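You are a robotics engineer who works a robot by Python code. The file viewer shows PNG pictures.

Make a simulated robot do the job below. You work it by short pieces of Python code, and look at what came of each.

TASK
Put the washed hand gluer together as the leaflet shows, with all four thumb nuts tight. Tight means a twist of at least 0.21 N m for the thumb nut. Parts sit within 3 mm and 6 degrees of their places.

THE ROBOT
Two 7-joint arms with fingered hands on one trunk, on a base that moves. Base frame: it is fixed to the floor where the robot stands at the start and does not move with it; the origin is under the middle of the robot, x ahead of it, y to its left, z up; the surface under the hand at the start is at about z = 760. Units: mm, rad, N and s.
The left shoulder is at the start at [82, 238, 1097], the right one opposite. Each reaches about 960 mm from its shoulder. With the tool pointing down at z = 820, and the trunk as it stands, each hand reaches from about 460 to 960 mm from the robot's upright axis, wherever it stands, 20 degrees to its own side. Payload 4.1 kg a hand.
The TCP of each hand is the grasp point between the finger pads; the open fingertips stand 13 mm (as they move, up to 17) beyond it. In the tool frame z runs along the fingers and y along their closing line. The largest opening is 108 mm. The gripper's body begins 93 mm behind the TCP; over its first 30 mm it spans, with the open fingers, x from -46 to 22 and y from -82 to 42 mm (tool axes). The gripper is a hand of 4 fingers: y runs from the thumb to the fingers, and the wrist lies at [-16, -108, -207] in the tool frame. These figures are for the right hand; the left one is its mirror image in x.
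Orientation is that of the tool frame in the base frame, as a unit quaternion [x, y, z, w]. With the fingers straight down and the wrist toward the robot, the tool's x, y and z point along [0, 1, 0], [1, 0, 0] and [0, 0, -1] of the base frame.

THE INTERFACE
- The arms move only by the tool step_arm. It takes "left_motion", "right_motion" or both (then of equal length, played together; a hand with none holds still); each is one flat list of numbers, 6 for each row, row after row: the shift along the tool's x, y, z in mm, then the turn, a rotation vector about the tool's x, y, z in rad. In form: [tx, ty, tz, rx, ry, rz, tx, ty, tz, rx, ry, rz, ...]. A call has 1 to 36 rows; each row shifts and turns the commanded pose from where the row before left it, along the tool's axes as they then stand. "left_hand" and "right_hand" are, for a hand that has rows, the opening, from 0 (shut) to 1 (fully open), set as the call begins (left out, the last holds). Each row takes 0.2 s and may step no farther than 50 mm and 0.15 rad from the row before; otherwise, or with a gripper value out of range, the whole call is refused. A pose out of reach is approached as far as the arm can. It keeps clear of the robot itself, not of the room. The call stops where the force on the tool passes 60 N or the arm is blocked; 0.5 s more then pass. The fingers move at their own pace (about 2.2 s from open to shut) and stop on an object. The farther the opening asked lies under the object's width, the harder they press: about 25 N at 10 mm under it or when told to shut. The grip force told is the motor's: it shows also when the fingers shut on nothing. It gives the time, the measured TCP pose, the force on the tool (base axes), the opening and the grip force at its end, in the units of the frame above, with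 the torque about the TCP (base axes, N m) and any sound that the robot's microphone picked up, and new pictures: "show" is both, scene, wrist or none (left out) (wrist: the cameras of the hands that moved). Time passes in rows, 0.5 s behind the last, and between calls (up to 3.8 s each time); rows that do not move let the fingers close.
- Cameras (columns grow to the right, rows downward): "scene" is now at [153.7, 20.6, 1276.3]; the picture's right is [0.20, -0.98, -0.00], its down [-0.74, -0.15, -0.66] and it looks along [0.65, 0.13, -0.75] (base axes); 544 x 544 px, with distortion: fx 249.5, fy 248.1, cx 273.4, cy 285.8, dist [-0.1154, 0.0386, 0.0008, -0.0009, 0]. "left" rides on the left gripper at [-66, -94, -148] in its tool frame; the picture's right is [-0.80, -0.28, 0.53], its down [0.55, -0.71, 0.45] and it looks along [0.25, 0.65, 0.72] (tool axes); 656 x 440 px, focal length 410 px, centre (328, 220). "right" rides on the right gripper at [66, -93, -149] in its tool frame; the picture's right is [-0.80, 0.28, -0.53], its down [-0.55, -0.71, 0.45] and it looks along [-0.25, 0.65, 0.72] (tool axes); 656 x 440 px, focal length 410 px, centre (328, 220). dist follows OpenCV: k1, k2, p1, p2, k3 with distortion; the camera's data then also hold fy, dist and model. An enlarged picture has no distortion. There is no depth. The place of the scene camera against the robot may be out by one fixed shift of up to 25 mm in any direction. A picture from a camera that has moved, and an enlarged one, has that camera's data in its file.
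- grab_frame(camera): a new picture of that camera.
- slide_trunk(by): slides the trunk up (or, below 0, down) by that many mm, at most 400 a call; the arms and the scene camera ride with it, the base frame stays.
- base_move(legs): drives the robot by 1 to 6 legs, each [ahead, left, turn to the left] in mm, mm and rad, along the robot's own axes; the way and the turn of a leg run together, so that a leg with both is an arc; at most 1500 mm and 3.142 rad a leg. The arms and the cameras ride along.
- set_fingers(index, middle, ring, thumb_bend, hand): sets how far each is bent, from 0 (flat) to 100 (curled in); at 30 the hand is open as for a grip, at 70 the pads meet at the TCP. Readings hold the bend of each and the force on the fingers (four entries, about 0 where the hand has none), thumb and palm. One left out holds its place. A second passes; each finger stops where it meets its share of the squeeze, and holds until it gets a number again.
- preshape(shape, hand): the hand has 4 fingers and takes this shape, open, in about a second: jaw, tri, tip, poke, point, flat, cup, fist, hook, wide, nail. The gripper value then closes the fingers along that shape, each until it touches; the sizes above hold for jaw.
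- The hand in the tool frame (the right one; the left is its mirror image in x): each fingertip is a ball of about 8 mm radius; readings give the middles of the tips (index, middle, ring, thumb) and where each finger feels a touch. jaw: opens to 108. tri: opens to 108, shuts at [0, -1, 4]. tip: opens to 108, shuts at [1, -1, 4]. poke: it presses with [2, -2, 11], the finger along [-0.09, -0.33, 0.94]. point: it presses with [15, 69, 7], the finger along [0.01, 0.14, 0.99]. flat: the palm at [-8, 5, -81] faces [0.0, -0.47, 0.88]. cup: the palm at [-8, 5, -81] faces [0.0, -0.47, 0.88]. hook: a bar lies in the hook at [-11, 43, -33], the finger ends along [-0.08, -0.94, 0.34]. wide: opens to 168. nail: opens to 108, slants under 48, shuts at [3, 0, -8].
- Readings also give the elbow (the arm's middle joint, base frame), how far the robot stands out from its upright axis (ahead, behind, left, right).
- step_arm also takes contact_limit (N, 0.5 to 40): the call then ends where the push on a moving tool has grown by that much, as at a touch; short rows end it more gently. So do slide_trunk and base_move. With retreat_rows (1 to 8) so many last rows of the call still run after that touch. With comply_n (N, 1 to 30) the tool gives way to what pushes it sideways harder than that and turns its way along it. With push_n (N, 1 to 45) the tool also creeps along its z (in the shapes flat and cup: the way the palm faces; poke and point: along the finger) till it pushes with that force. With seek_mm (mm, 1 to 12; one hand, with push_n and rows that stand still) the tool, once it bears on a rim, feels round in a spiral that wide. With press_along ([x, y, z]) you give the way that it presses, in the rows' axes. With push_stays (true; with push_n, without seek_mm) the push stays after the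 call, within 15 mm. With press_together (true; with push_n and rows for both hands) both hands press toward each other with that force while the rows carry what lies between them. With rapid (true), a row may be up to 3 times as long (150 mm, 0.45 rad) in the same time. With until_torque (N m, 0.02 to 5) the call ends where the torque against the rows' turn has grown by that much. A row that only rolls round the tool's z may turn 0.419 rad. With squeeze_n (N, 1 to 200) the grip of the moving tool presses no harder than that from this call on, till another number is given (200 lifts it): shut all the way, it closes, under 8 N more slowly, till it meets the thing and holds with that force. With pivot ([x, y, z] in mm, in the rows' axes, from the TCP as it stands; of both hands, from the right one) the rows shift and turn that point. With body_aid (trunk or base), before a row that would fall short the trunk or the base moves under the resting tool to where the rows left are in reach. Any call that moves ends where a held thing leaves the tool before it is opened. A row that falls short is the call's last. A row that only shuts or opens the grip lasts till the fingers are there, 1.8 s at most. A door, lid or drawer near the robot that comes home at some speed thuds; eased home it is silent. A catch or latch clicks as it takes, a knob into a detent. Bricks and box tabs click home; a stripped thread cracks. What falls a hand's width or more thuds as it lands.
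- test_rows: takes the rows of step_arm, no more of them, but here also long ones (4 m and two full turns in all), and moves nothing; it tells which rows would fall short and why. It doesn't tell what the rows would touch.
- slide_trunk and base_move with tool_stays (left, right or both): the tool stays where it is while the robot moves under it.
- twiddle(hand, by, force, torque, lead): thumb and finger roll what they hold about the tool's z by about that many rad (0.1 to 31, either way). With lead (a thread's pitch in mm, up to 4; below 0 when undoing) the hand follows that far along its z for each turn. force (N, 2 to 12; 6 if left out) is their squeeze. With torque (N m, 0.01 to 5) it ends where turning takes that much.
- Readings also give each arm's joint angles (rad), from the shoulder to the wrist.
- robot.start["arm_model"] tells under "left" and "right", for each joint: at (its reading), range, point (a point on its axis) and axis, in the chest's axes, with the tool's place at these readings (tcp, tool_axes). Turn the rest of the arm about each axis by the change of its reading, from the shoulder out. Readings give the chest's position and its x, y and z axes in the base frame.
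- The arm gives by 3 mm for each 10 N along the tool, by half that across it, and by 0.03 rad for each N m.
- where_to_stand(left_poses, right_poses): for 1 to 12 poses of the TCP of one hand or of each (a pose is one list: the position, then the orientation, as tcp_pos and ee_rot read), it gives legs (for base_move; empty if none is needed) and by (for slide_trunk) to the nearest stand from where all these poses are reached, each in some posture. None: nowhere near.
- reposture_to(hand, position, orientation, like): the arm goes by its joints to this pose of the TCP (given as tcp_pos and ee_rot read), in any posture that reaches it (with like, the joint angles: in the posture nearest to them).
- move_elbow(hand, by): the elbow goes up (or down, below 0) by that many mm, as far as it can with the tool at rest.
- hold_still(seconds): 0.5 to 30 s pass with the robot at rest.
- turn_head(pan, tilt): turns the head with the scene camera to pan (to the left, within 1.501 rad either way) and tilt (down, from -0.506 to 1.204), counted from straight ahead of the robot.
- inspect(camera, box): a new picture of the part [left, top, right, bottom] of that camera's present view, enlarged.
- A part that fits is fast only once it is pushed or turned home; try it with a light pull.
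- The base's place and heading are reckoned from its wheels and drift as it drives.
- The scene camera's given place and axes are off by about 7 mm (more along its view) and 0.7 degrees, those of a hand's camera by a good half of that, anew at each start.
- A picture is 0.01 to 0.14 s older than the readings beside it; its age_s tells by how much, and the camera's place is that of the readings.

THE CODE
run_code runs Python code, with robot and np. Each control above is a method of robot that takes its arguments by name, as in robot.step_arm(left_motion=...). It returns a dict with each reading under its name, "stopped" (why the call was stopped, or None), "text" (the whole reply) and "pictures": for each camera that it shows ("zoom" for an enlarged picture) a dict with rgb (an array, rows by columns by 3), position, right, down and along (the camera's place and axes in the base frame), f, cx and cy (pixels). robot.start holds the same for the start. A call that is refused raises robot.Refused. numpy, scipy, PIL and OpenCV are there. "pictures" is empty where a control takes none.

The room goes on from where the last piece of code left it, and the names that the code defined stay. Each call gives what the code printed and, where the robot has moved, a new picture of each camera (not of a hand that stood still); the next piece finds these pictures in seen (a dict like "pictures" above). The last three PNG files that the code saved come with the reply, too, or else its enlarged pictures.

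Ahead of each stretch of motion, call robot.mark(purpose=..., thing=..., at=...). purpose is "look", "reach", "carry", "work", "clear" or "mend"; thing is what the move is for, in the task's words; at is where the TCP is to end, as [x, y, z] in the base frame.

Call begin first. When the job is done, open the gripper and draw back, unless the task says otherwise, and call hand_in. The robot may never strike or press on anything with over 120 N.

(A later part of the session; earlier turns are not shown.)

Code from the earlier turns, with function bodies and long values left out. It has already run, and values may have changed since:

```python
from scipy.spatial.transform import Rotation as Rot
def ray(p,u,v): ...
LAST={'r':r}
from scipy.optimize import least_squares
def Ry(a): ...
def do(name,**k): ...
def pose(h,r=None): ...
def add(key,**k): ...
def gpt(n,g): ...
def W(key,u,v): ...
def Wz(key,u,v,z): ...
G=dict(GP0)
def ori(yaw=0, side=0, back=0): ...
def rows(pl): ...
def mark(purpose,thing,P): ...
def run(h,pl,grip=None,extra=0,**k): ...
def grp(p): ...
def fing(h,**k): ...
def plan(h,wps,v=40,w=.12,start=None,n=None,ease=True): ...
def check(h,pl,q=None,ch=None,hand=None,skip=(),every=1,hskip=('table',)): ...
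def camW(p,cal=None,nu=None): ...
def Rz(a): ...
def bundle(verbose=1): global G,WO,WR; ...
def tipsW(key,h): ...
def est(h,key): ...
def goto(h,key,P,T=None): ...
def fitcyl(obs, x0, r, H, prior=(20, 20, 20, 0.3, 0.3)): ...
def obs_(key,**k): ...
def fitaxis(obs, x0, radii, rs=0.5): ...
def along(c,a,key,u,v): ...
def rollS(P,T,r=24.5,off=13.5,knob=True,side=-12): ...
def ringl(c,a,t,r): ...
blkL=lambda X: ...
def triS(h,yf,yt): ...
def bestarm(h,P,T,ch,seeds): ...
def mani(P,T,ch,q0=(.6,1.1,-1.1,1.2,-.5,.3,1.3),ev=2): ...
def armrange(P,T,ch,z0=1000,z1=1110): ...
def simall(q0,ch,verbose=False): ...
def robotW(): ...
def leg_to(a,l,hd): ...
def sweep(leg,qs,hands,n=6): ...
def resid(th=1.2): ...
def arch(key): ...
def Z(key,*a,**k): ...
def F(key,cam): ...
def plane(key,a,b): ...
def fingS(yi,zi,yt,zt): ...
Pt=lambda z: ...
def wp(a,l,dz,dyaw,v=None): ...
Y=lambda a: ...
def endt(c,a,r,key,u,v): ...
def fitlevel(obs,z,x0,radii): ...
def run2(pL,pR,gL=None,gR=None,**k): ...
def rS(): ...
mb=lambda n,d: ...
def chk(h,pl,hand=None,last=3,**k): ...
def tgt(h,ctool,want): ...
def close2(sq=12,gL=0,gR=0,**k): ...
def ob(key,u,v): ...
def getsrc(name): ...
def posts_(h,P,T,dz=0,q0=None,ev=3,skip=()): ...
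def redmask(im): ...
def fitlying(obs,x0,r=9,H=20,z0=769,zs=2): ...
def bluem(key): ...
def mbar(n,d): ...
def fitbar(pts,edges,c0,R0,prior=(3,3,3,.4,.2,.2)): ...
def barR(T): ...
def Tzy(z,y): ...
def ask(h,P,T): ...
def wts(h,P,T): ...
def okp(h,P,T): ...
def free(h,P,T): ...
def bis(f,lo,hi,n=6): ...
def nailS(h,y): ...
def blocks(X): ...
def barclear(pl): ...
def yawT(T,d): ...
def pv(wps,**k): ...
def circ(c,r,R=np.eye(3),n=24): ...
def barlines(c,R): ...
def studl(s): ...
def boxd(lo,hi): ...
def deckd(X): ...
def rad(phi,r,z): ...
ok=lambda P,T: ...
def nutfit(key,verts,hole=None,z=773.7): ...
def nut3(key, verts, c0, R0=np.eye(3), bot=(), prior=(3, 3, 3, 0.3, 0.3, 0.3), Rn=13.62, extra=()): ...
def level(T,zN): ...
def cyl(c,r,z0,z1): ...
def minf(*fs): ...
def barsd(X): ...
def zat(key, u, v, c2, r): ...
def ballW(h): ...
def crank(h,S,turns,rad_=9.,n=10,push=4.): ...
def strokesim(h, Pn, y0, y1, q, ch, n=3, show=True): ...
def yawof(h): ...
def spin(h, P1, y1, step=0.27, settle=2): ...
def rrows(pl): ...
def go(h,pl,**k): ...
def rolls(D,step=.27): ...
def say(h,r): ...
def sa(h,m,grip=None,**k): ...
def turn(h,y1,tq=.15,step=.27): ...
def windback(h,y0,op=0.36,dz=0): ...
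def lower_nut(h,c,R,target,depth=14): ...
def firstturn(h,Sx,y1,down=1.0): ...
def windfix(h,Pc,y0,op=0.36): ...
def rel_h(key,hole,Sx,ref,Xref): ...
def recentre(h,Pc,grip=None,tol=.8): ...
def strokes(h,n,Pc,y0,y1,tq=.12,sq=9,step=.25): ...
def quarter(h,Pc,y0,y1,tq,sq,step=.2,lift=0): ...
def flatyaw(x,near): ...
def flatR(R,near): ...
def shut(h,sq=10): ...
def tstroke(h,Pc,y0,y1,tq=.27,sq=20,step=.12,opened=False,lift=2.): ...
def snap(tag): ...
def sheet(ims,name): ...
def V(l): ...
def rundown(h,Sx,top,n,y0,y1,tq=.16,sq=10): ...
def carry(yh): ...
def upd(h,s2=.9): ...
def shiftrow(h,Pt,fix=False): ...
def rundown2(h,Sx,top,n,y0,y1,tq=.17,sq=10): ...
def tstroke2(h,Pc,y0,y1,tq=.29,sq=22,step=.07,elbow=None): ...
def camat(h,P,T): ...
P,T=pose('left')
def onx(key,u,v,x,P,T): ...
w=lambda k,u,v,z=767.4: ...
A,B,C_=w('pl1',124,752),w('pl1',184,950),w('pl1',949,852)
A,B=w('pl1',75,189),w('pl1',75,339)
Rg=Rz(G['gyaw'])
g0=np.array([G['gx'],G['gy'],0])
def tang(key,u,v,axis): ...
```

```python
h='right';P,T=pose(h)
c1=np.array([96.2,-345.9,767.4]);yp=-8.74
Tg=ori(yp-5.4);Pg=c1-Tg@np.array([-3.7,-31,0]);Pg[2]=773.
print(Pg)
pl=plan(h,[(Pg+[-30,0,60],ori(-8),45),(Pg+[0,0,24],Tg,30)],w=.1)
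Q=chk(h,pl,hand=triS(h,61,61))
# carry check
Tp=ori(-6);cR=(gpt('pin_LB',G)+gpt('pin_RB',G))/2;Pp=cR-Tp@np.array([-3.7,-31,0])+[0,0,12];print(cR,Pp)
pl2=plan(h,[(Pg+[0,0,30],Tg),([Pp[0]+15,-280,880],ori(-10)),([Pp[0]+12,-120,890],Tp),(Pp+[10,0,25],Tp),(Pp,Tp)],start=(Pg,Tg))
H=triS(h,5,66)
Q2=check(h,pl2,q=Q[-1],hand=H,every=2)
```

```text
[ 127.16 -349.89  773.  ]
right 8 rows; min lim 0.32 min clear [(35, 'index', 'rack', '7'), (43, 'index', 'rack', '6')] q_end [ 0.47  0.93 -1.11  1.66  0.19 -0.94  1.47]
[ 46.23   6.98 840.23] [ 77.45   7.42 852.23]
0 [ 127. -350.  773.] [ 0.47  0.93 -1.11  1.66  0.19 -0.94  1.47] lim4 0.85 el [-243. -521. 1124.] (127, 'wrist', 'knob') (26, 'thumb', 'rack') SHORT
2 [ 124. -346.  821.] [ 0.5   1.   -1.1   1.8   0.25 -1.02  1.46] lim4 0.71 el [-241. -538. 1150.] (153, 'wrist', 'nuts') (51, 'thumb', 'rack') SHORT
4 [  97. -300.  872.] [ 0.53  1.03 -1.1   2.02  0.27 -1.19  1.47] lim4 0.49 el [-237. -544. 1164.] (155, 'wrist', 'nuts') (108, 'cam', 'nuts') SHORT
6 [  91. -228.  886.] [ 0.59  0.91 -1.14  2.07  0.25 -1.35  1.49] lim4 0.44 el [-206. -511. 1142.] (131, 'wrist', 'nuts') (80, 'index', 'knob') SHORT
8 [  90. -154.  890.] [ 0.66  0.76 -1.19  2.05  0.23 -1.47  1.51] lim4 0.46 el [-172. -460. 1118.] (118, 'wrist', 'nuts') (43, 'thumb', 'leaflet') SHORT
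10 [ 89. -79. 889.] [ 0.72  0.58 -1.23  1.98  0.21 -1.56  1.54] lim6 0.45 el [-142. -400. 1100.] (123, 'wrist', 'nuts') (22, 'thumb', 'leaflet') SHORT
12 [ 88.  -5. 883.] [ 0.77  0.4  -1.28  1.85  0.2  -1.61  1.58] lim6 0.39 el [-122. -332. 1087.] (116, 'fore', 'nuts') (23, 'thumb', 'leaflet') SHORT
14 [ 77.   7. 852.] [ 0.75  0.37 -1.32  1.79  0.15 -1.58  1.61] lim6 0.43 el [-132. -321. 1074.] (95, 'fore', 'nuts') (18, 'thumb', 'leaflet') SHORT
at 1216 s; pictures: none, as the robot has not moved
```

```python
mark('reach','grey plate',Pg)
Q=chk(h,pl,hand=triS(h,61,-61))
r=run(h,pl,grip=1.0,squeeze_n=15)
print(r['right_bend'],r['right_fingertips'])
r=fing(h,index=68,middle=68,thumb_bend=26)
Z('pg1','right',[150,150,450,440],'a.png',gain=1.3)
```

```text
right 8 rows; min lim 0.32 min clear [(35, 'index', 'rack', '7'), (43, 'index', 'rack', '6')] q_end [ 0.47  0.93 -1.11  1.66  0.19 -0.94  1.47]
right t 1218.0 P [ 127.26 -350.79  798.  ] F [ 0.78 -0.46 -0.1 ] M [-0.01  0.04 -0.04] w 104.3 grip 0.2 ff [0.0, 0.1, 0.0, 0.0, 0.0, 0.0]
   q [0.452, 0.918, -1.098, 1.646, 0.171, -0.927, 1.466] elbow [-244.9  -517.97 1126.6 ] chest z 1340.1
   err [ 0.1 -0.9  1. ] rot deg [-0.05 -0.15  0.21]
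    ["right joints allow a turn about the tool's z of: [2.618, -2.443]"]
[31.0, 30.0, 95.0, 31.0] [[10.0, 61.3, 3.0], [-9.1, 61.6, 5.4], [-26.7, -6.8, -60.3], [-7.5, -61.3, 1.9]]
right t 1219.2 P [ 127.04 -350.8   798.  ] F [ 0.1  -0.26  0.4 ] M [0.   0.   0.01] w 82.2 grip 0.1 ff [0.0, 0.0, 0.0, 0.0, 0.0, 0.0]
   q [0.45, 0.918, -1.098, 1.646, 0.168, -0.927, 1.466] elbow [-246.07 -517.66 1126.5 ] chest z 1340.1
   bend [51.0, 47.0, 95.0, 31.0] tips [[12.1, 31.2, 6.6], [-8.1, 36.7, 7.3], [-26.7, -6.8, -60.3], [-7.5, -64.8, 1.1]]
at 1219 s; pictures: scene, right, a.png
```

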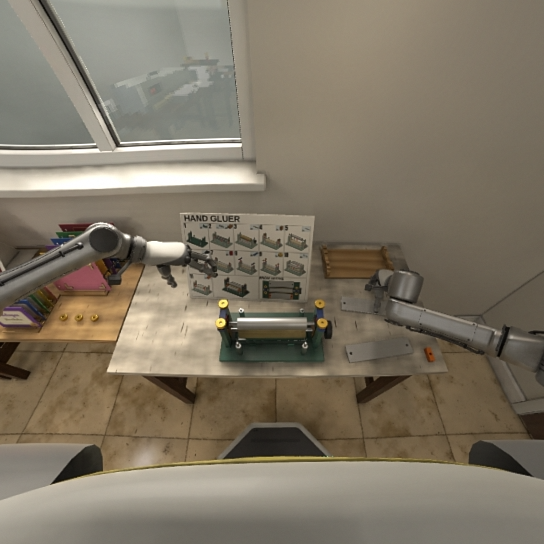

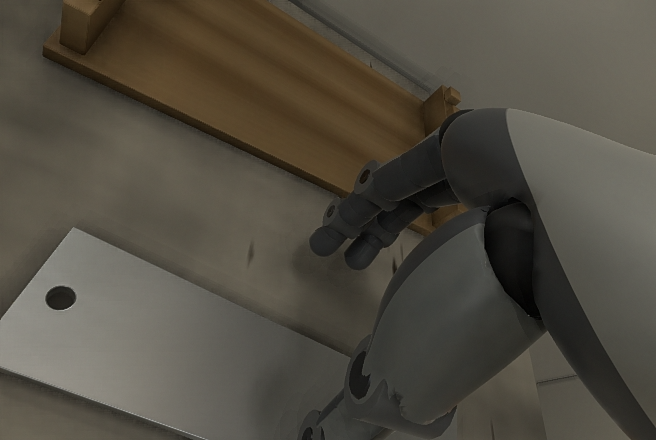

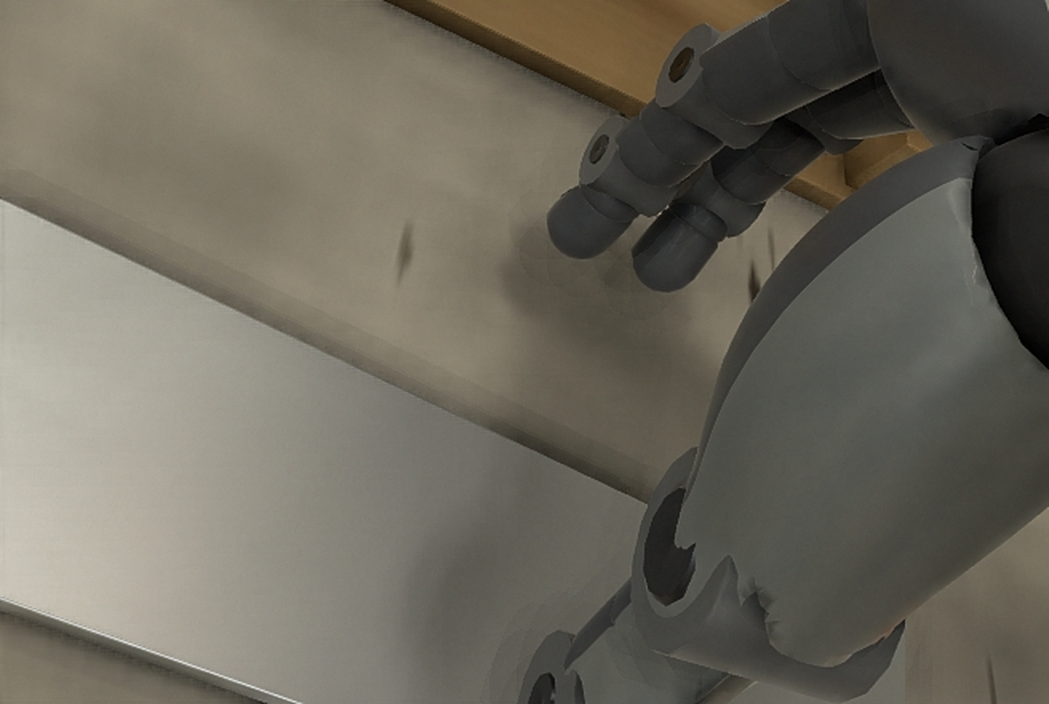

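```python
r=do('hold_still',seconds=1.);print(r['right_bend'],r['right_fingertips'],r['right_finger forces'],r['right_width'],r['right_shape'])
```

```text
[67.0, 64.0, 95.0, 31.0] [[8.0, 11.4, 5.4], [-8.8, 14.7, 4.7], [-26.7, -6.8, -60.3], [-7.5, -64.8, 1.1]] [0.0, 0.0, 0.0, 0.0, 0.1, 0.0] 62.2 fingers
at 1220 s; pictures: scene, right
```

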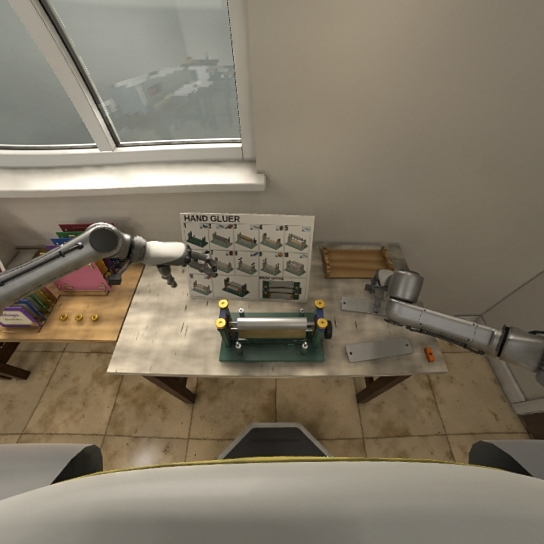

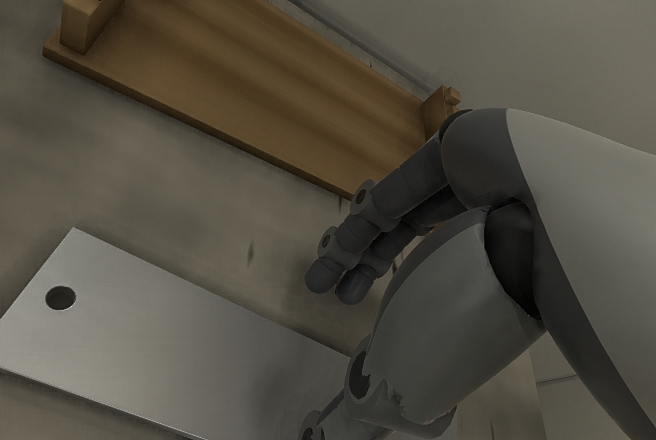

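```python
Z('pg2','right',[0,200,360,440],'a.png',gain=1.3)
```

```text
at 1220 s; pictures: a.png
```

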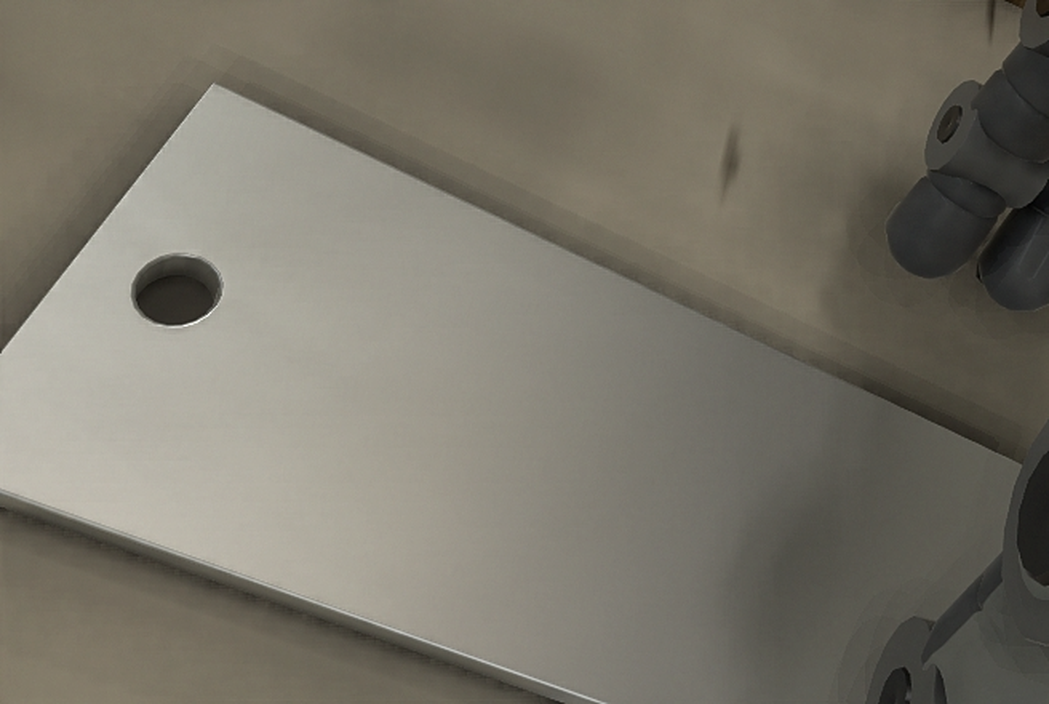

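```python
PLD=dict(L=108.,Wd=28.,t=7.3,hs=96.)
def mpl(n):
    L,Wd,t,hs=PLD['L'],PLD['Wd'],PLD['t'],PLD['hs'];z=-t if n.endswith('_b') else 0.;n=n.replace('_b','')
    return np.array({'hL':(0,hs,z),'hR':(0,-hs,z),'fL':(Wd,L,z),'nL':(-Wd,L,z),'fR':(Wd,-L,z),'nR':(-Wd,-L,z),'far':(Wd,0,z),'near':(-Wd,0,z),'left':(0,L,z),'right':(0,-L,z)}[n])
def fitplate(obs,c0,R0,prior=(4,4,4,.15,.15,.15)):
    rs=[(ray(*W(k,u,v)),n) for k,n,u,v in obs]
    def res(x,each=False):
        R=Rot.from_rotvec(x[3:]).as_matrix()@R0;o=[];ee=[]
        for (p,d),n in rs:
            q=x[:3]+R@mpl(n)-p;b=n.replace('_b','')
            if b in('far','near','left','right'):
                m=np.cross(d,R[:,1 if b in('far','near') else 0]);e=q@m/np.linalg.norm(m);o.append(e/.2);ee.append(e)
            else:e=q-d*(q@d);o+=list(e/.2);ee.append(np.linalg.norm(e))
        if each:return np.round(ee,1)
        return np.r_[o,(x-np.r_[c0,0,0,0])/prior]
    s=least_squares(res,np.r_[c0,0,0,0]);sd=np.sqrt(np.diag(np.linalg.inv(s.jac.T@s.jac)));R=Rot.from_rotvec(s.x[3:]).as_matrix()@R0
    print('centre',s.x[:3].round(2),'rot(a,l,z)',np.degrees(Rot.from_matrix(R).as_rotvec()).round(2),'sd',sd[:3].round(2),np.degrees(sd[3:]).round(2),'res',res(s.x,True))
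    print('   holes(bottom)',(s.x[:3]+R@mpl('hL_b')).round(1),(s.x[:3]+R@mpl('hR_b')).round(1));return s.x[:3],R
o=[('pg2','hL',177,290),('pg2','fL',214,83),('pg2','left',2,348),('pg2','far',600,264),('pg2','far',1020,463),('pg2','near',2,490),('pg2','near',604,702),('pg2','near_b',2,508),('pg2','near_b',560,702)]
c,R=fitplate(o,c1,Rz(np.radians(yp)),prior=(4,4,1,.003,.003,.05))
P,T=pose(h);print(T.T@(c-P))
print('hole dia',np.linalg.norm(Wz('pg2',131,292,767.4)-Wz('pg2',223,289,767.4)))
```

```text
centre [  95.94 -345.53  767.  ] rot(a,l,z) [-0.04  0.08 -8.95] sd [0.2  0.13 0.48] [0.16 0.17 0.1 ] res [ 0.1  0.2  0.1 -0.1  0.  -0.3 -0.3  0.3  0.3]
   holes(bottom) [ 110.9 -250.7  759.6] [  81.  -440.4  759.8]
[ -2.34 -31.72  30.82]
hole dia 9.958391526476246
at 1220 s; pictures: none, as the robot has not moved
```

```python
Tg=ori(-14.25,0,3.3);mid=np.array([-3.95,-26.9,2.9]);cg=np.array([96.0,-345.6,768.2])
Pg=cg-Tg@mid;print(Pg);mark('reach','grey plate',Pg)
pl=plan(h,[(Pg+[0,0,11],Tg,9),(Pg+[0,0,3],Tg,3),(Pg-[0,0,3.5],Tg,1.5)],w=.05,ease=False)
r=run(h,pl,contact_limit=4.)
print(r['right_bend'],r['right_fingertips'])
Z('pg3','right',[200,220,440,440],'a.png',gain=1.5)
```

```text
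[ 122.84 -348.34  772.64]
STOPPED: stopped in row 9 (right hand): the force on the tool changed by as much as was asked; the commanded pose now lies on the row's line, as far along as the tool got
right t 1222.7 P [ 123.02 -346.57  773.7 ] F [ 0.59 -0.16  0.  ] M [-0.03 -0.03  0.02] w 63.0 grip 0.0 ff [0.1, 0.0, 0.0, 0.1, 0.1, 0.0]
   q [0.408, 0.867, -1.096, 1.583, 0.038, -0.894, 1.536] elbow [-254.94 -510.58 1103.4 ] chest z 1339.9
   err [0.18 1.77 4.56] rot deg [ 0.11  0.44 -0.25]
    ["right joints allow a turn about the tool's z of: [2.618, -2.618]", "stopped in row 9 (right hand): the force on the tool changed by as much as was asked; the commanded pose now lies on the row's line, as far along as the tool got"]
[67.0, 67.0, 95.0, 32.0] [[9.8, 12.9, 5.8], [-9.9, 10.6, 4.2], [-26.7, -6.8, -60.3], [-7.5, -64.8, 1.1]]
at 1223 s; pictures: scene, right, a.png
```

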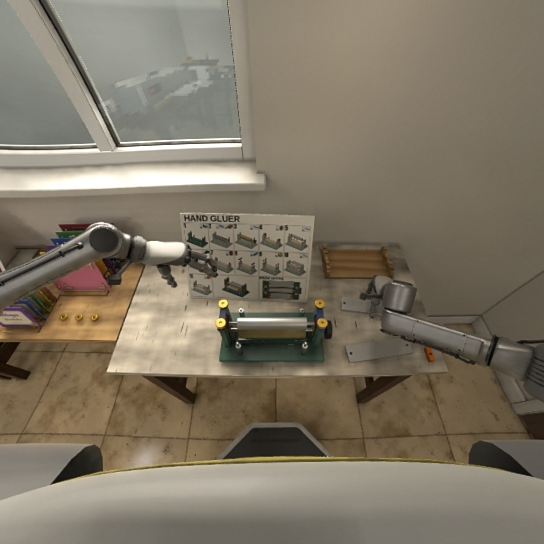

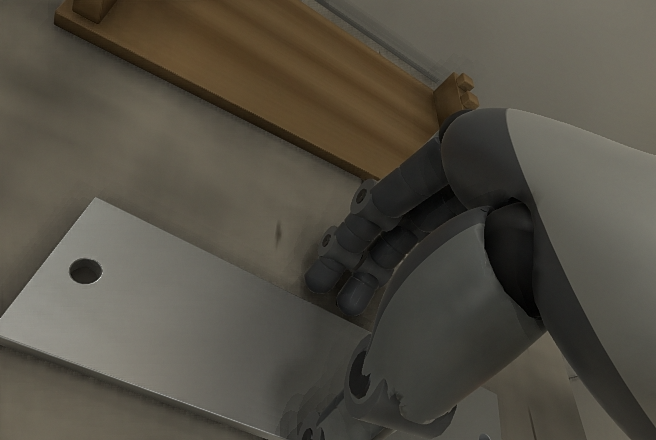

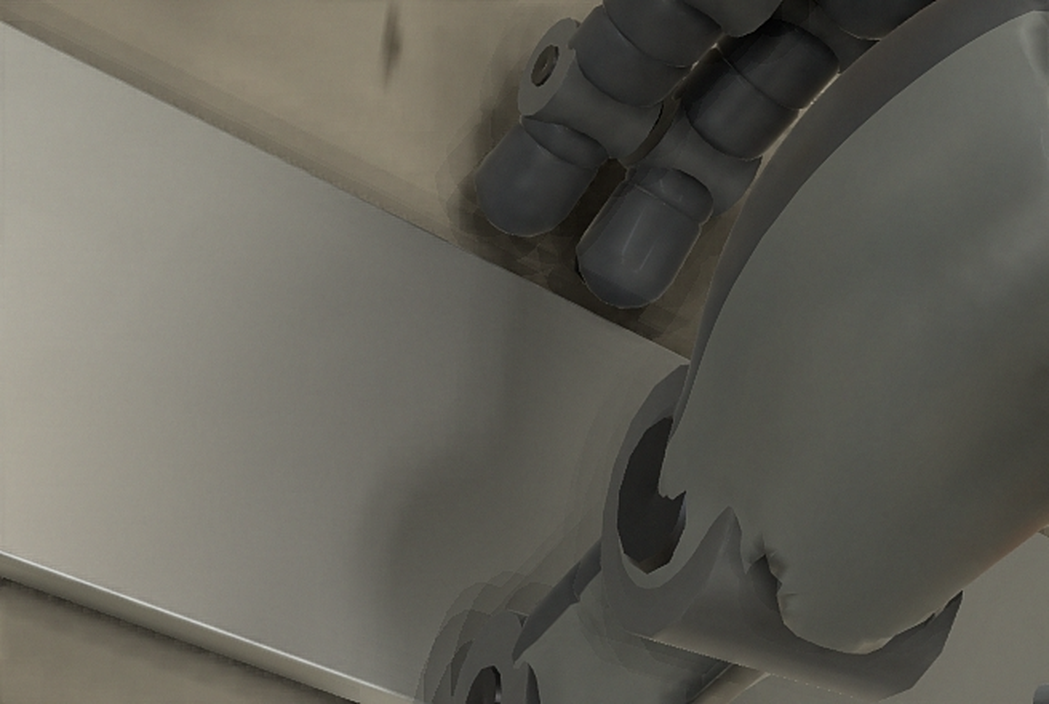

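```python
r=sa(h,[0,0,1.4,0,0,0.]);print(r['right_finger forces'],r.get('right_touch'),r['right_fingertips'])
r=fing(h,index=84,middle=84)
```

```text
t 1223 P [ 123.2 -346.4  773.2] yaw -15 F [1.1, 0.5, 2.7] Mz -0.02 w 61.4 ff 2.4 0.2 q [ 0.4  0.9 -1.1  1.6  0.  -0.9  1.5] 
[2.4, 0.1, 0.0, 0.0, 0.2, 0.1] [[10.2, 10.5, 13.3], None, None, [-7.9, -64.0, 8.4]] [[8.6, 9.4, 3.8], [-10.0, 9.2, 2.3], [-26.7, -6.8, -60.3], [-7.5, -64.8, 1.1]]
right t 1224.5 P [ 123.92 -345.32  771.7 ] F [ 1.54 -0.48  2.2 ] M [-0.04 -0.01  0.02] w 52.8 grip 3.2 ff [2.7, 2.2, 0.1, 0.0, 2.5, 0.0]
   q [0.407, 0.864, -1.096, 1.578, 0.037, -0.892, 1.536] elbow [-256.04 -502.07 1103.4 ] chest z 1339.5
   right_touch [[5.2, -6.2, 2.6], [-11.9, -5.3, 3.9], None, [-8.4, -60.7, 1.0]]
   bend [73.0, 73.0, 95.0, 32.0] tips [[5.6, -1.5, -0.6], [-10.6, -0.1, -2.7], [-26.7, -6.8, -60.3], [-8.0, -67.7, -1.7]]
at 1225 s; pictures: scene, right
```

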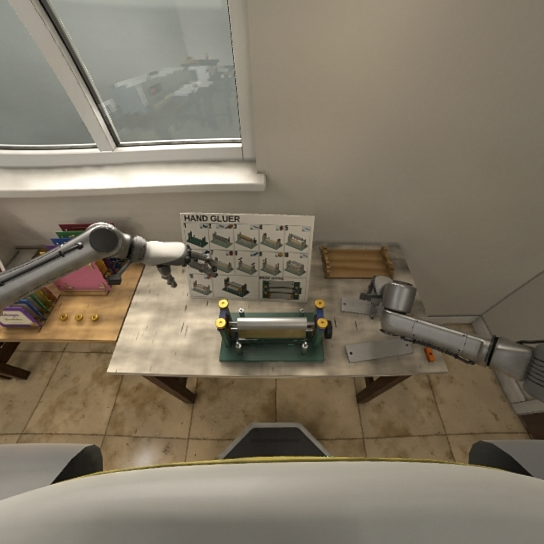

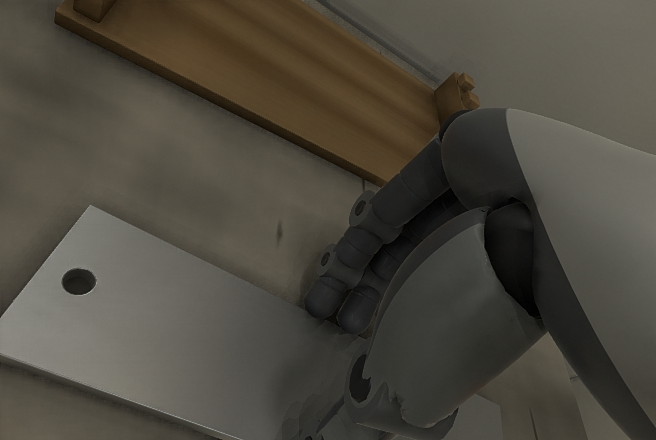

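```python
mark('mend','grey plate',pose(h)[0])
r=fing(h,index=69,middle=69)
Z('pg4','right',[200,220,440,440],'a.png',gain=1.5)
```

```text
right t 1225.8 P [ 124.66 -346.1   771.1 ] F [ 0.17 -0.84  3.4 ] M [-0.06  0.02 -0.02] w 55.4 grip 3.8 ff [0.8, 4.2, 0.1, 0.0, 1.6, 0.0]
   q [0.408, 0.866, -1.096, 1.58, 0.038, -0.895, 1.536] elbow [-256.04 -502.07 1103.4 ] chest z 1339.5
   right_touch [[6.2, -1.9, 5.3], [-14.0, 3.9, 12.0], None, [-6.3, -57.5, 2.2]]
   bend [70.0, 70.0, 95.0, 31.0] tips [[6.9, 5.6, 3.8], [-9.3, 7.7, 5.3], [-26.7, -6.8, -60.3], [-8.1, -63.4, 1.3]]
at 1226 s; pictures: scene, a.png
```

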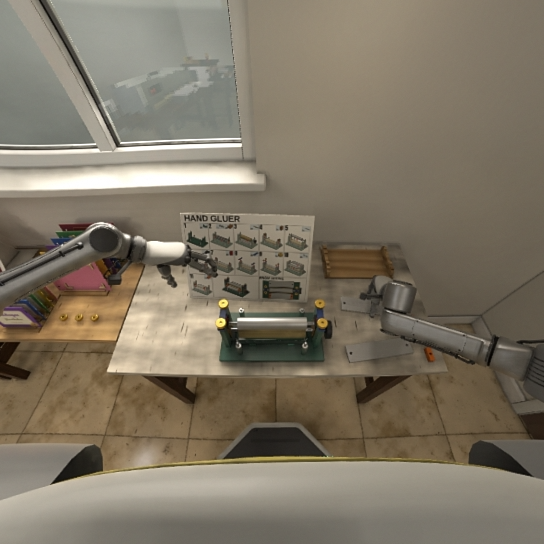

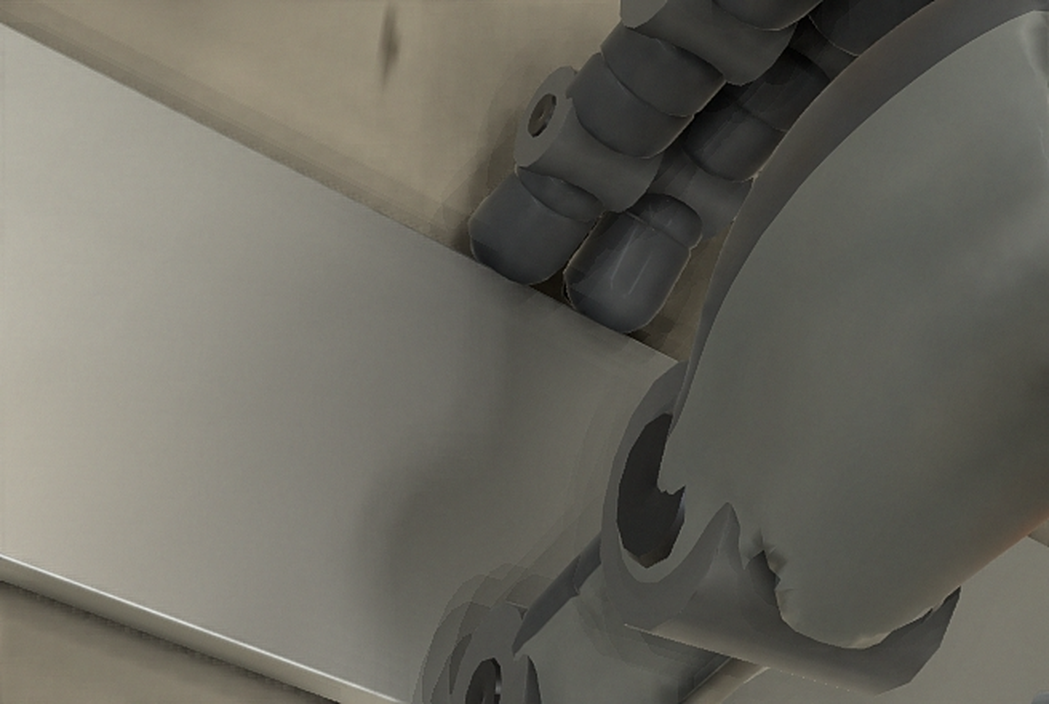

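```python
mark('reach','grey plate',pose(h)[0])
r=fing(h,thumb_bend=46)
Z('pg5','right',[200,220,440,440],'a.png',gain=1.5)
```

```text
right t 1227.1 P [ 125.26 -346.48  773.1 ] F [ 1.06 -1.79  4.1 ] M [-0.07 -0.06 -0.03] w 54.1 grip 7.1 ff [1.7, 7.9, 0.0, 0.1, 4.6, 0.0]
   q [0.408, 0.866, -1.096, 1.58, 0.035, -0.895, 1.536] elbow [-256.04 -502.07 1103.4 ] chest z 1339.5
   right_touch [[7.0, -0.4, 5.4], [-12.2, 3.8, 10.0], None, [-6.7, -54.9, 1.4]]
   bend [70.0, 70.0, 95.0, 33.0] tips [[8.3, 6.0, 4.2], [-9.6, 8.3, 5.2], [-26.7, -6.8, -60.3], [-7.6, -61.1, 1.8]]
at 1227 s; pictures: scene, a.png
```

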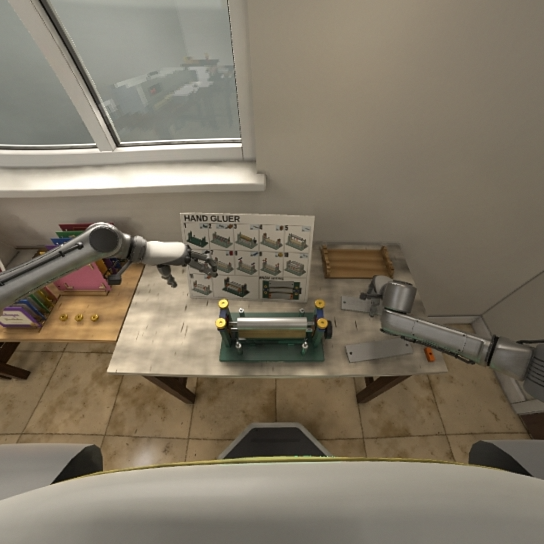

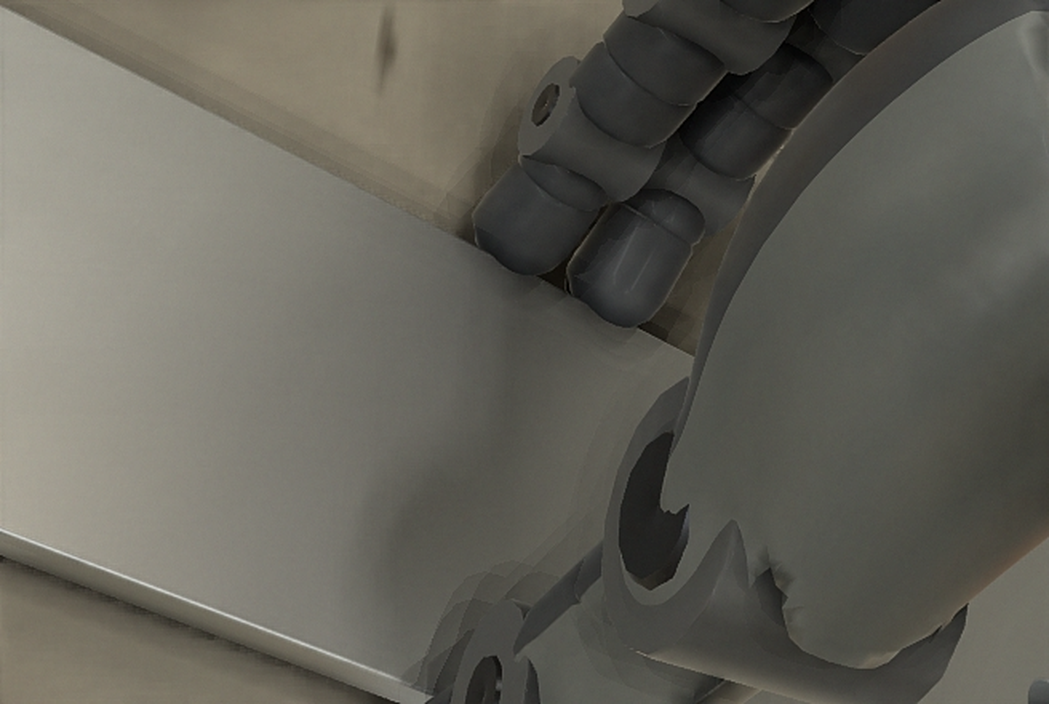

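```python
r=sa(h,[0.]*24);print(r['right_finger forces'],r.get('right_touch'),r['right_fingertips'])
if r['right_finger forces'][4]>6:
    P,T=pose(h);mark('carry','grey plate',P+[0,0,10])
    r=sa(h,rows([(P+[0,0,z],T) for z in(0,1.5,4,7,10)])+[0.]*12);print(r['right_finger forces'],r.get('right_touch'),r['right_fingertips'],r['right_moment'])
Z('pg6','right',[0,150,440,440],'a.png',gain=1.5)
Z('pg7','left',[375,70,445,160],'b.png',gain=1.8)
```

```text
t 1228 P [ 124.6 -346.   772.4] yaw -15 F [1.0, -0.3, 3.6] Mz -0.01 w 54.4 ff 3.0 4.7 q [ 0.4  0.9 -1.1  1.6  0.  -0.9  1.5] 
[3.0, 4.9, 0.1, 0.0, 4.7, 0.0] [[7.5, 4.2, 8.7], [-12.4, 3.4, 6.9], None, [-7.0, -54.9, 2.2]] [[7.4, 5.4, 5.1], [-9.6, 8.3, 5.2], [-26.7, -6.8, -60.3], [-7.2, -60.9, 1.1]]
at 1228 s; pictures: scene, a.png, b.png
```

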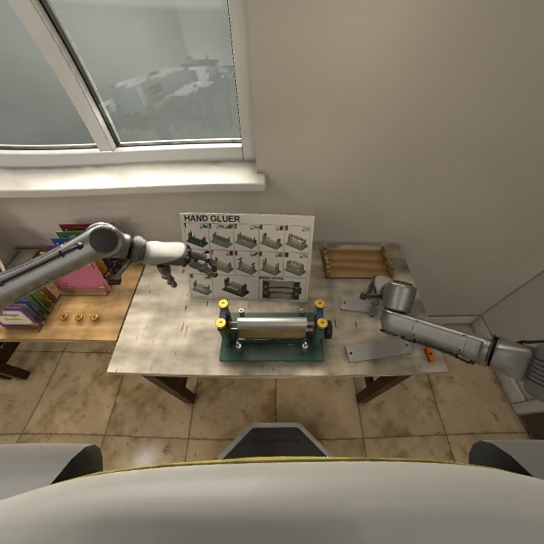

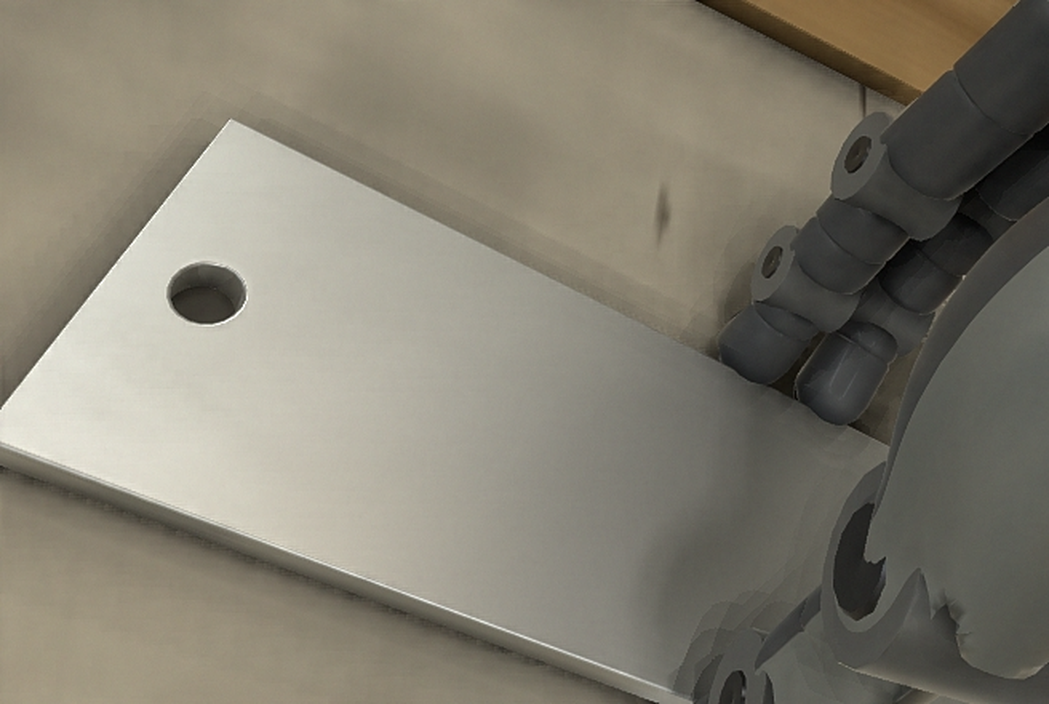

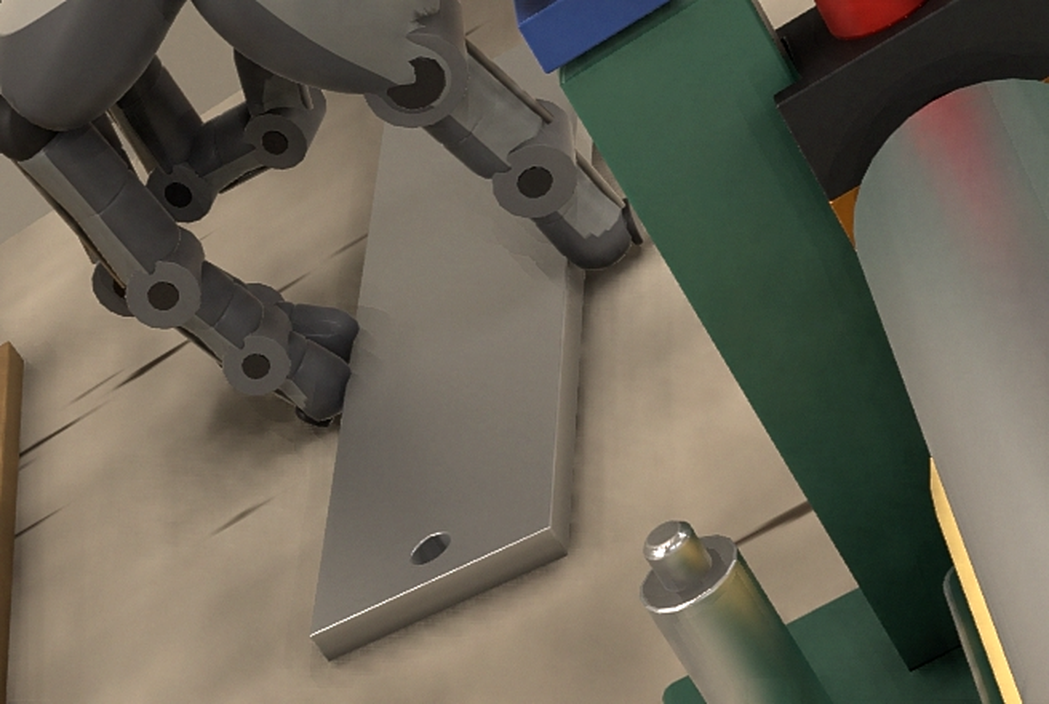

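```python
r=sa(h,[0.]*6,squeeze_n=40);print(r['right_finger forces'])
r=fing(h,thumb_bend=48)
```

```text
t 1229 P [ 123.9 -345.6  771.8] yaw -15 F [-1.5, -0.5, 3.4] Mz 0.03 w 56.6 ff 1.3 4.3 q [ 0.4  0.9 -1.1  1.6  0.  -0.9  1.5] 
[1.3, 1.7, 0.0, 0.0, 4.3, 0.0]
right t 1229.7 P [ 125.05 -344.52  773.5 ] F [0.41 0.91 4.3 ] M [-0.07 -0.05  0.11] w 52.2 grip 18.6 ff [5.6, 14.4, 0.1, 0.1, 17.1, 0.1]
   q [0.407, 0.866, -1.096, 1.581, 0.033, -0.892, 1.536] elbow [-258.59 -504.32 1104.3 ] chest z 1339.7
   right_touch [[5.2, 4.4, 4.9], [-10.5, 6.0, 6.2], None, [-5.4, -51.7, 2.1]]
   bend [68.0, 67.0, 95.0, 38.0] tips [[6.7, 9.1, 5.2], [-10.5, 9.8, 4.9], [-26.7, -6.8, -60.3], [-7.3, -57.3, 2.1]]
at 1230 s; pictures: scene
```

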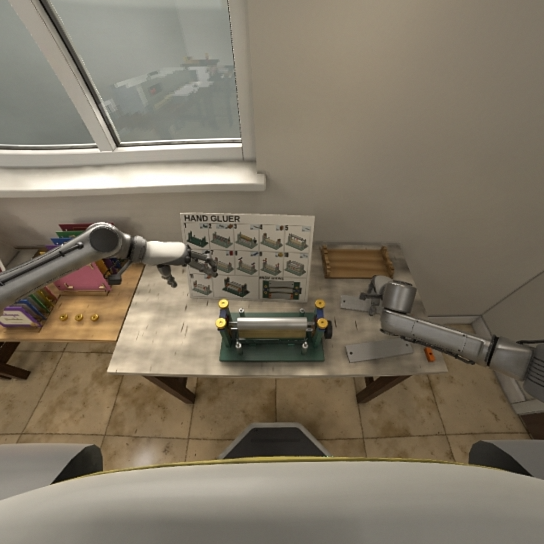

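```python
P,T=pose(h);mark('carry','grey plate',P+[0,0,11])
r=sa(h,rows([(P+[0,0,z],T) for z in(0,1.5,4,7.5,11)])+[0.]*12);print(r['right_finger forces'],r.get('right_touch'),r['right_fingertips'],r['right_moment'])
Z('pg8','right',[0,150,440,440],'a.png',gain=1.5)
Z('pg9','left',[375,70,445,160],'b.png',gain=1.8)
```

```text
t 1231 P [ 124.  -346.4  781.5] yaw -14 F [-0.4, 0.4, -2.8] Mz -0.03 w 43.9 ff 0.1 6.5 q [ 0.4  0.9 -1.1  1.6  0.  -0.9  1.5] 
[0.1, 6.9, 0.0, 0.0, 6.5, 0.0] [None, [-5.3, 12.8, 14.8], None, [-4.7, -44.5, 3.7]] [[8.5, 7.2, 3.6], [-7.8, 13.4, 7.2], [-26.7, -6.8, -60.3], [-5.9, -50.4, 3.1]] [0.02, -0.02, -0.03]
at 1231 s; pictures: scene, right, a.png, b.png
```

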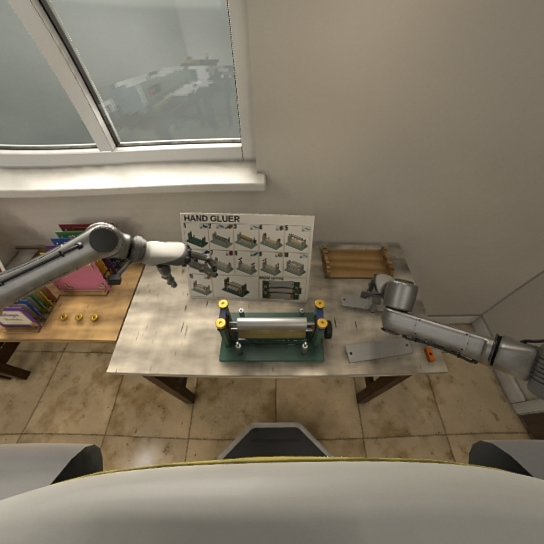

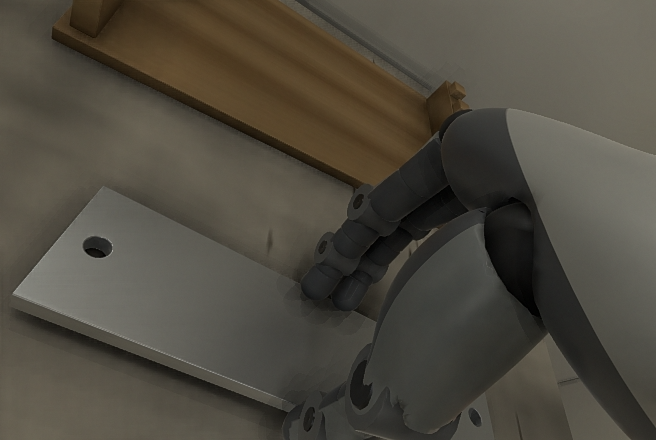

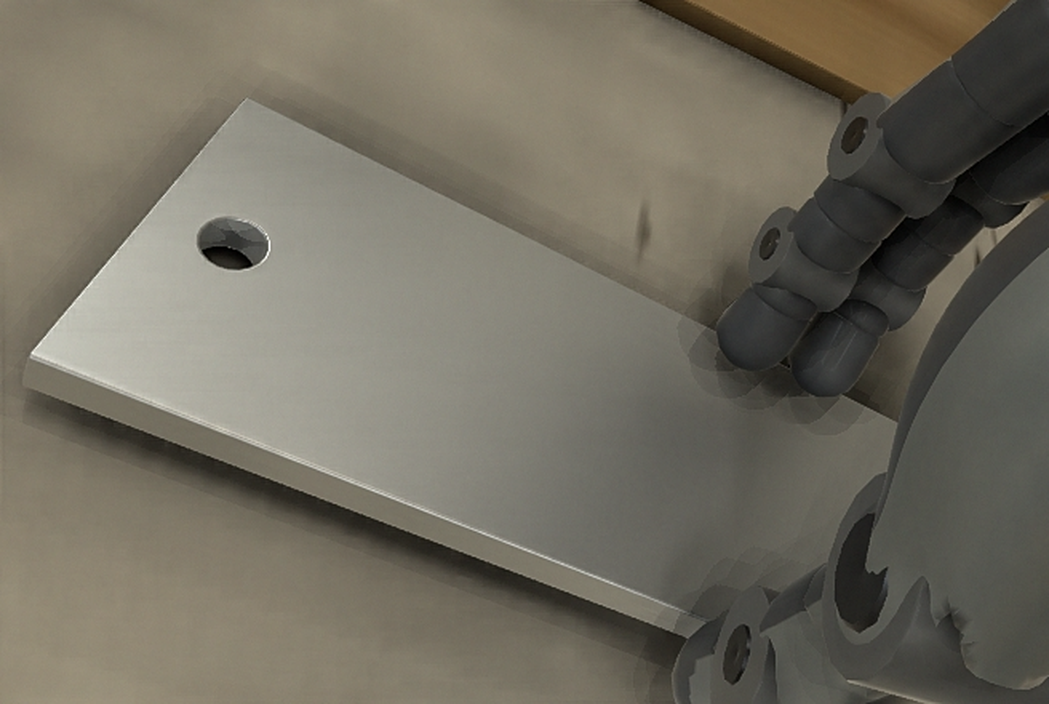

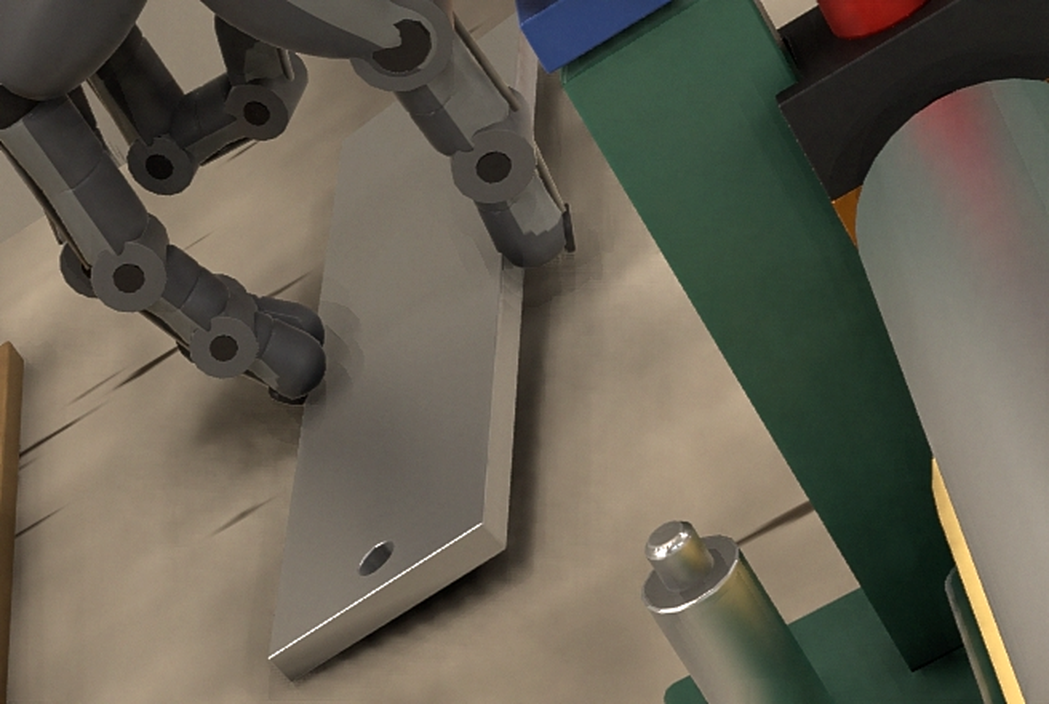

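```python
o=[('pg8','hL',234,243),('pg8','fL',246,98),('pg8','nL',30,355),('pg8','nL_b',24,387),('pg8','far',500,222),('pg8','far',700,320),('pg8','far',895,420),('pg8','near',690,612),('pg8','near_b',685,638),
('pg9','hL',377,558),('pg9','fL',269,658),('pg9','nL',483,523),('pg9','nL_b',506,548),('pg9','fL_b',291,682),('pg9','near',501,262),('pg9','near_b',524,270),('pg9','far',335,160)]
add('pg9',pin_RB=(669,537))
c,R=fitplate(o,np.array([105,-346,772.]),Rz(np.radians(-9))@Ry(np.radians(11)),prior=(8,8,8,.1,.2,.1))
for n in('fL_b','fR_b','nL_b','nR_b'):print(n,(c+R@mpl(n)).round(1))
P,T=pose(h);r=LAST['r']
for t in r['right_fingertips']:print((R.T@(P+T@np.array(t)-c)).round(1),(P+T@np.array(t)).round(1))
```

```text
centre [ 107.85 -345.81  771.17] rot(a,l,z) [ 0.03  8.13 -8.62] sd [0.23 0.1  0.37] [0.2  0.19 0.13] res [ 0.5  0.2  0.7  0.3 -0.3 -0.5  0.2 -0.4  0.2  0.3  0.6  0.1  0.2  0.5  0.1  0.5 -0.1]
   holes(bottom) [ 121.2 -250.8  763. ] [  92.5 -440.6  764.9]
fL_b [ 150.4 -243.1  758.9]
fR_b [ 118.1 -456.7  761.1]
nL_b [  95.6 -234.8  766.8]
nR_b [  63.3 -448.3  769. ]
[23.   9.4 10.5] [ 133.2 -340.1  778.3]
[28.1 -7.4  7.8] [ 135.3 -357.4  775. ]
[ -6.5 -24.4  69.8] [ 107.6 -369.7  841.4]
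[-34.8   0.9  -0.4] [  73.9 -339.7  775.7]
at 1231 s; pictures: none, as the robot has not moved
```

```python
P,T=pose(h);fb=c+R@mpl('far_b');relP=R.T@(P-fb);relT=R.T@T
c2=np.array([-63.5,-335.0,0]);y2=6.45;n2=np.array([np.cos(np.radians(y2)),np.sin(np.radians(y2)),0])
def hp(fb_,yaw,tilt):
    R_=Rz(np.radians(yaw))@Ry(np.radians(tilt));return fb_+R_@relP,R_@relT
fe=c2+n2*48;fe[2]=fb[2];print(fb,fe)
s_=np.array([0,.02,.06,.12,.2,.3,.41,.52,.63,.73,.82,.89,.945,.98,1.])
pl=[(P,T)]+[hp(fb+(fe-fb)*s,-8.62+(y2+8.62)*min(1,(i+1)/10),8.1+14.9*min(1,(i+1)/8)) for i,s in enumerate(s_[1:])]
print(pl[-1][0]);Q=chk(h,pl,hand=triS(h,10,-52))
mark('mend','grey plate',pl[-1][0])
r=run(h,pl);print(r['right_fingertips'])
Z('pg10','right',[0,150,440,440],'a.png',gain=1.5)
Z('pg11','scene',[335,300,425,380],'b.png',gain=1.1)
```

```text
[ 134.22 -349.91  759.99] [ -15.8  -329.61  759.99]
[ -20.74 -328.48  783.54]
right 15 rows; min lim 0.55 min clear [(75, 'index', 'rack', '0'), (76, 'index', 'rack', '1')] q_end [ 0.36  1.1  -1.23  1.96  0.25 -0.93  1.34]
right t 1234.4 P [ -20.3  -327.89  786.7 ] F [-0.46  0.43 -2.4 ] M [ 0.01 -0.06  0.02] w 42.0 grip 6.4 ff [0.0, 7.0, 0.1, 0.0, 6.1, 0.1]
   q [0.356, 1.098, -1.229, 1.97, 0.25, -0.934, 1.335] elbow [-294.89 -564.73 1160.2 ] chest z 1339.6
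   right_touch [None, [-5.2, 11.9, 14.7], None, [-5.3, -42.9, 4.0]]
   err [0.44 0.59 3.16] rot deg [ 0.1   0.14 -0.03]
    ["right joints allow a turn about the tool's z of: [1.396, -0.873]"]
[[7.9, 6.4, 3.5], [-7.8, 13.4, 7.2], [-26.7, -6.8, -60.3], [-5.9, -50.4, 3.1]]
at 1234 s; pictures: scene, right, a.png, b.png
```

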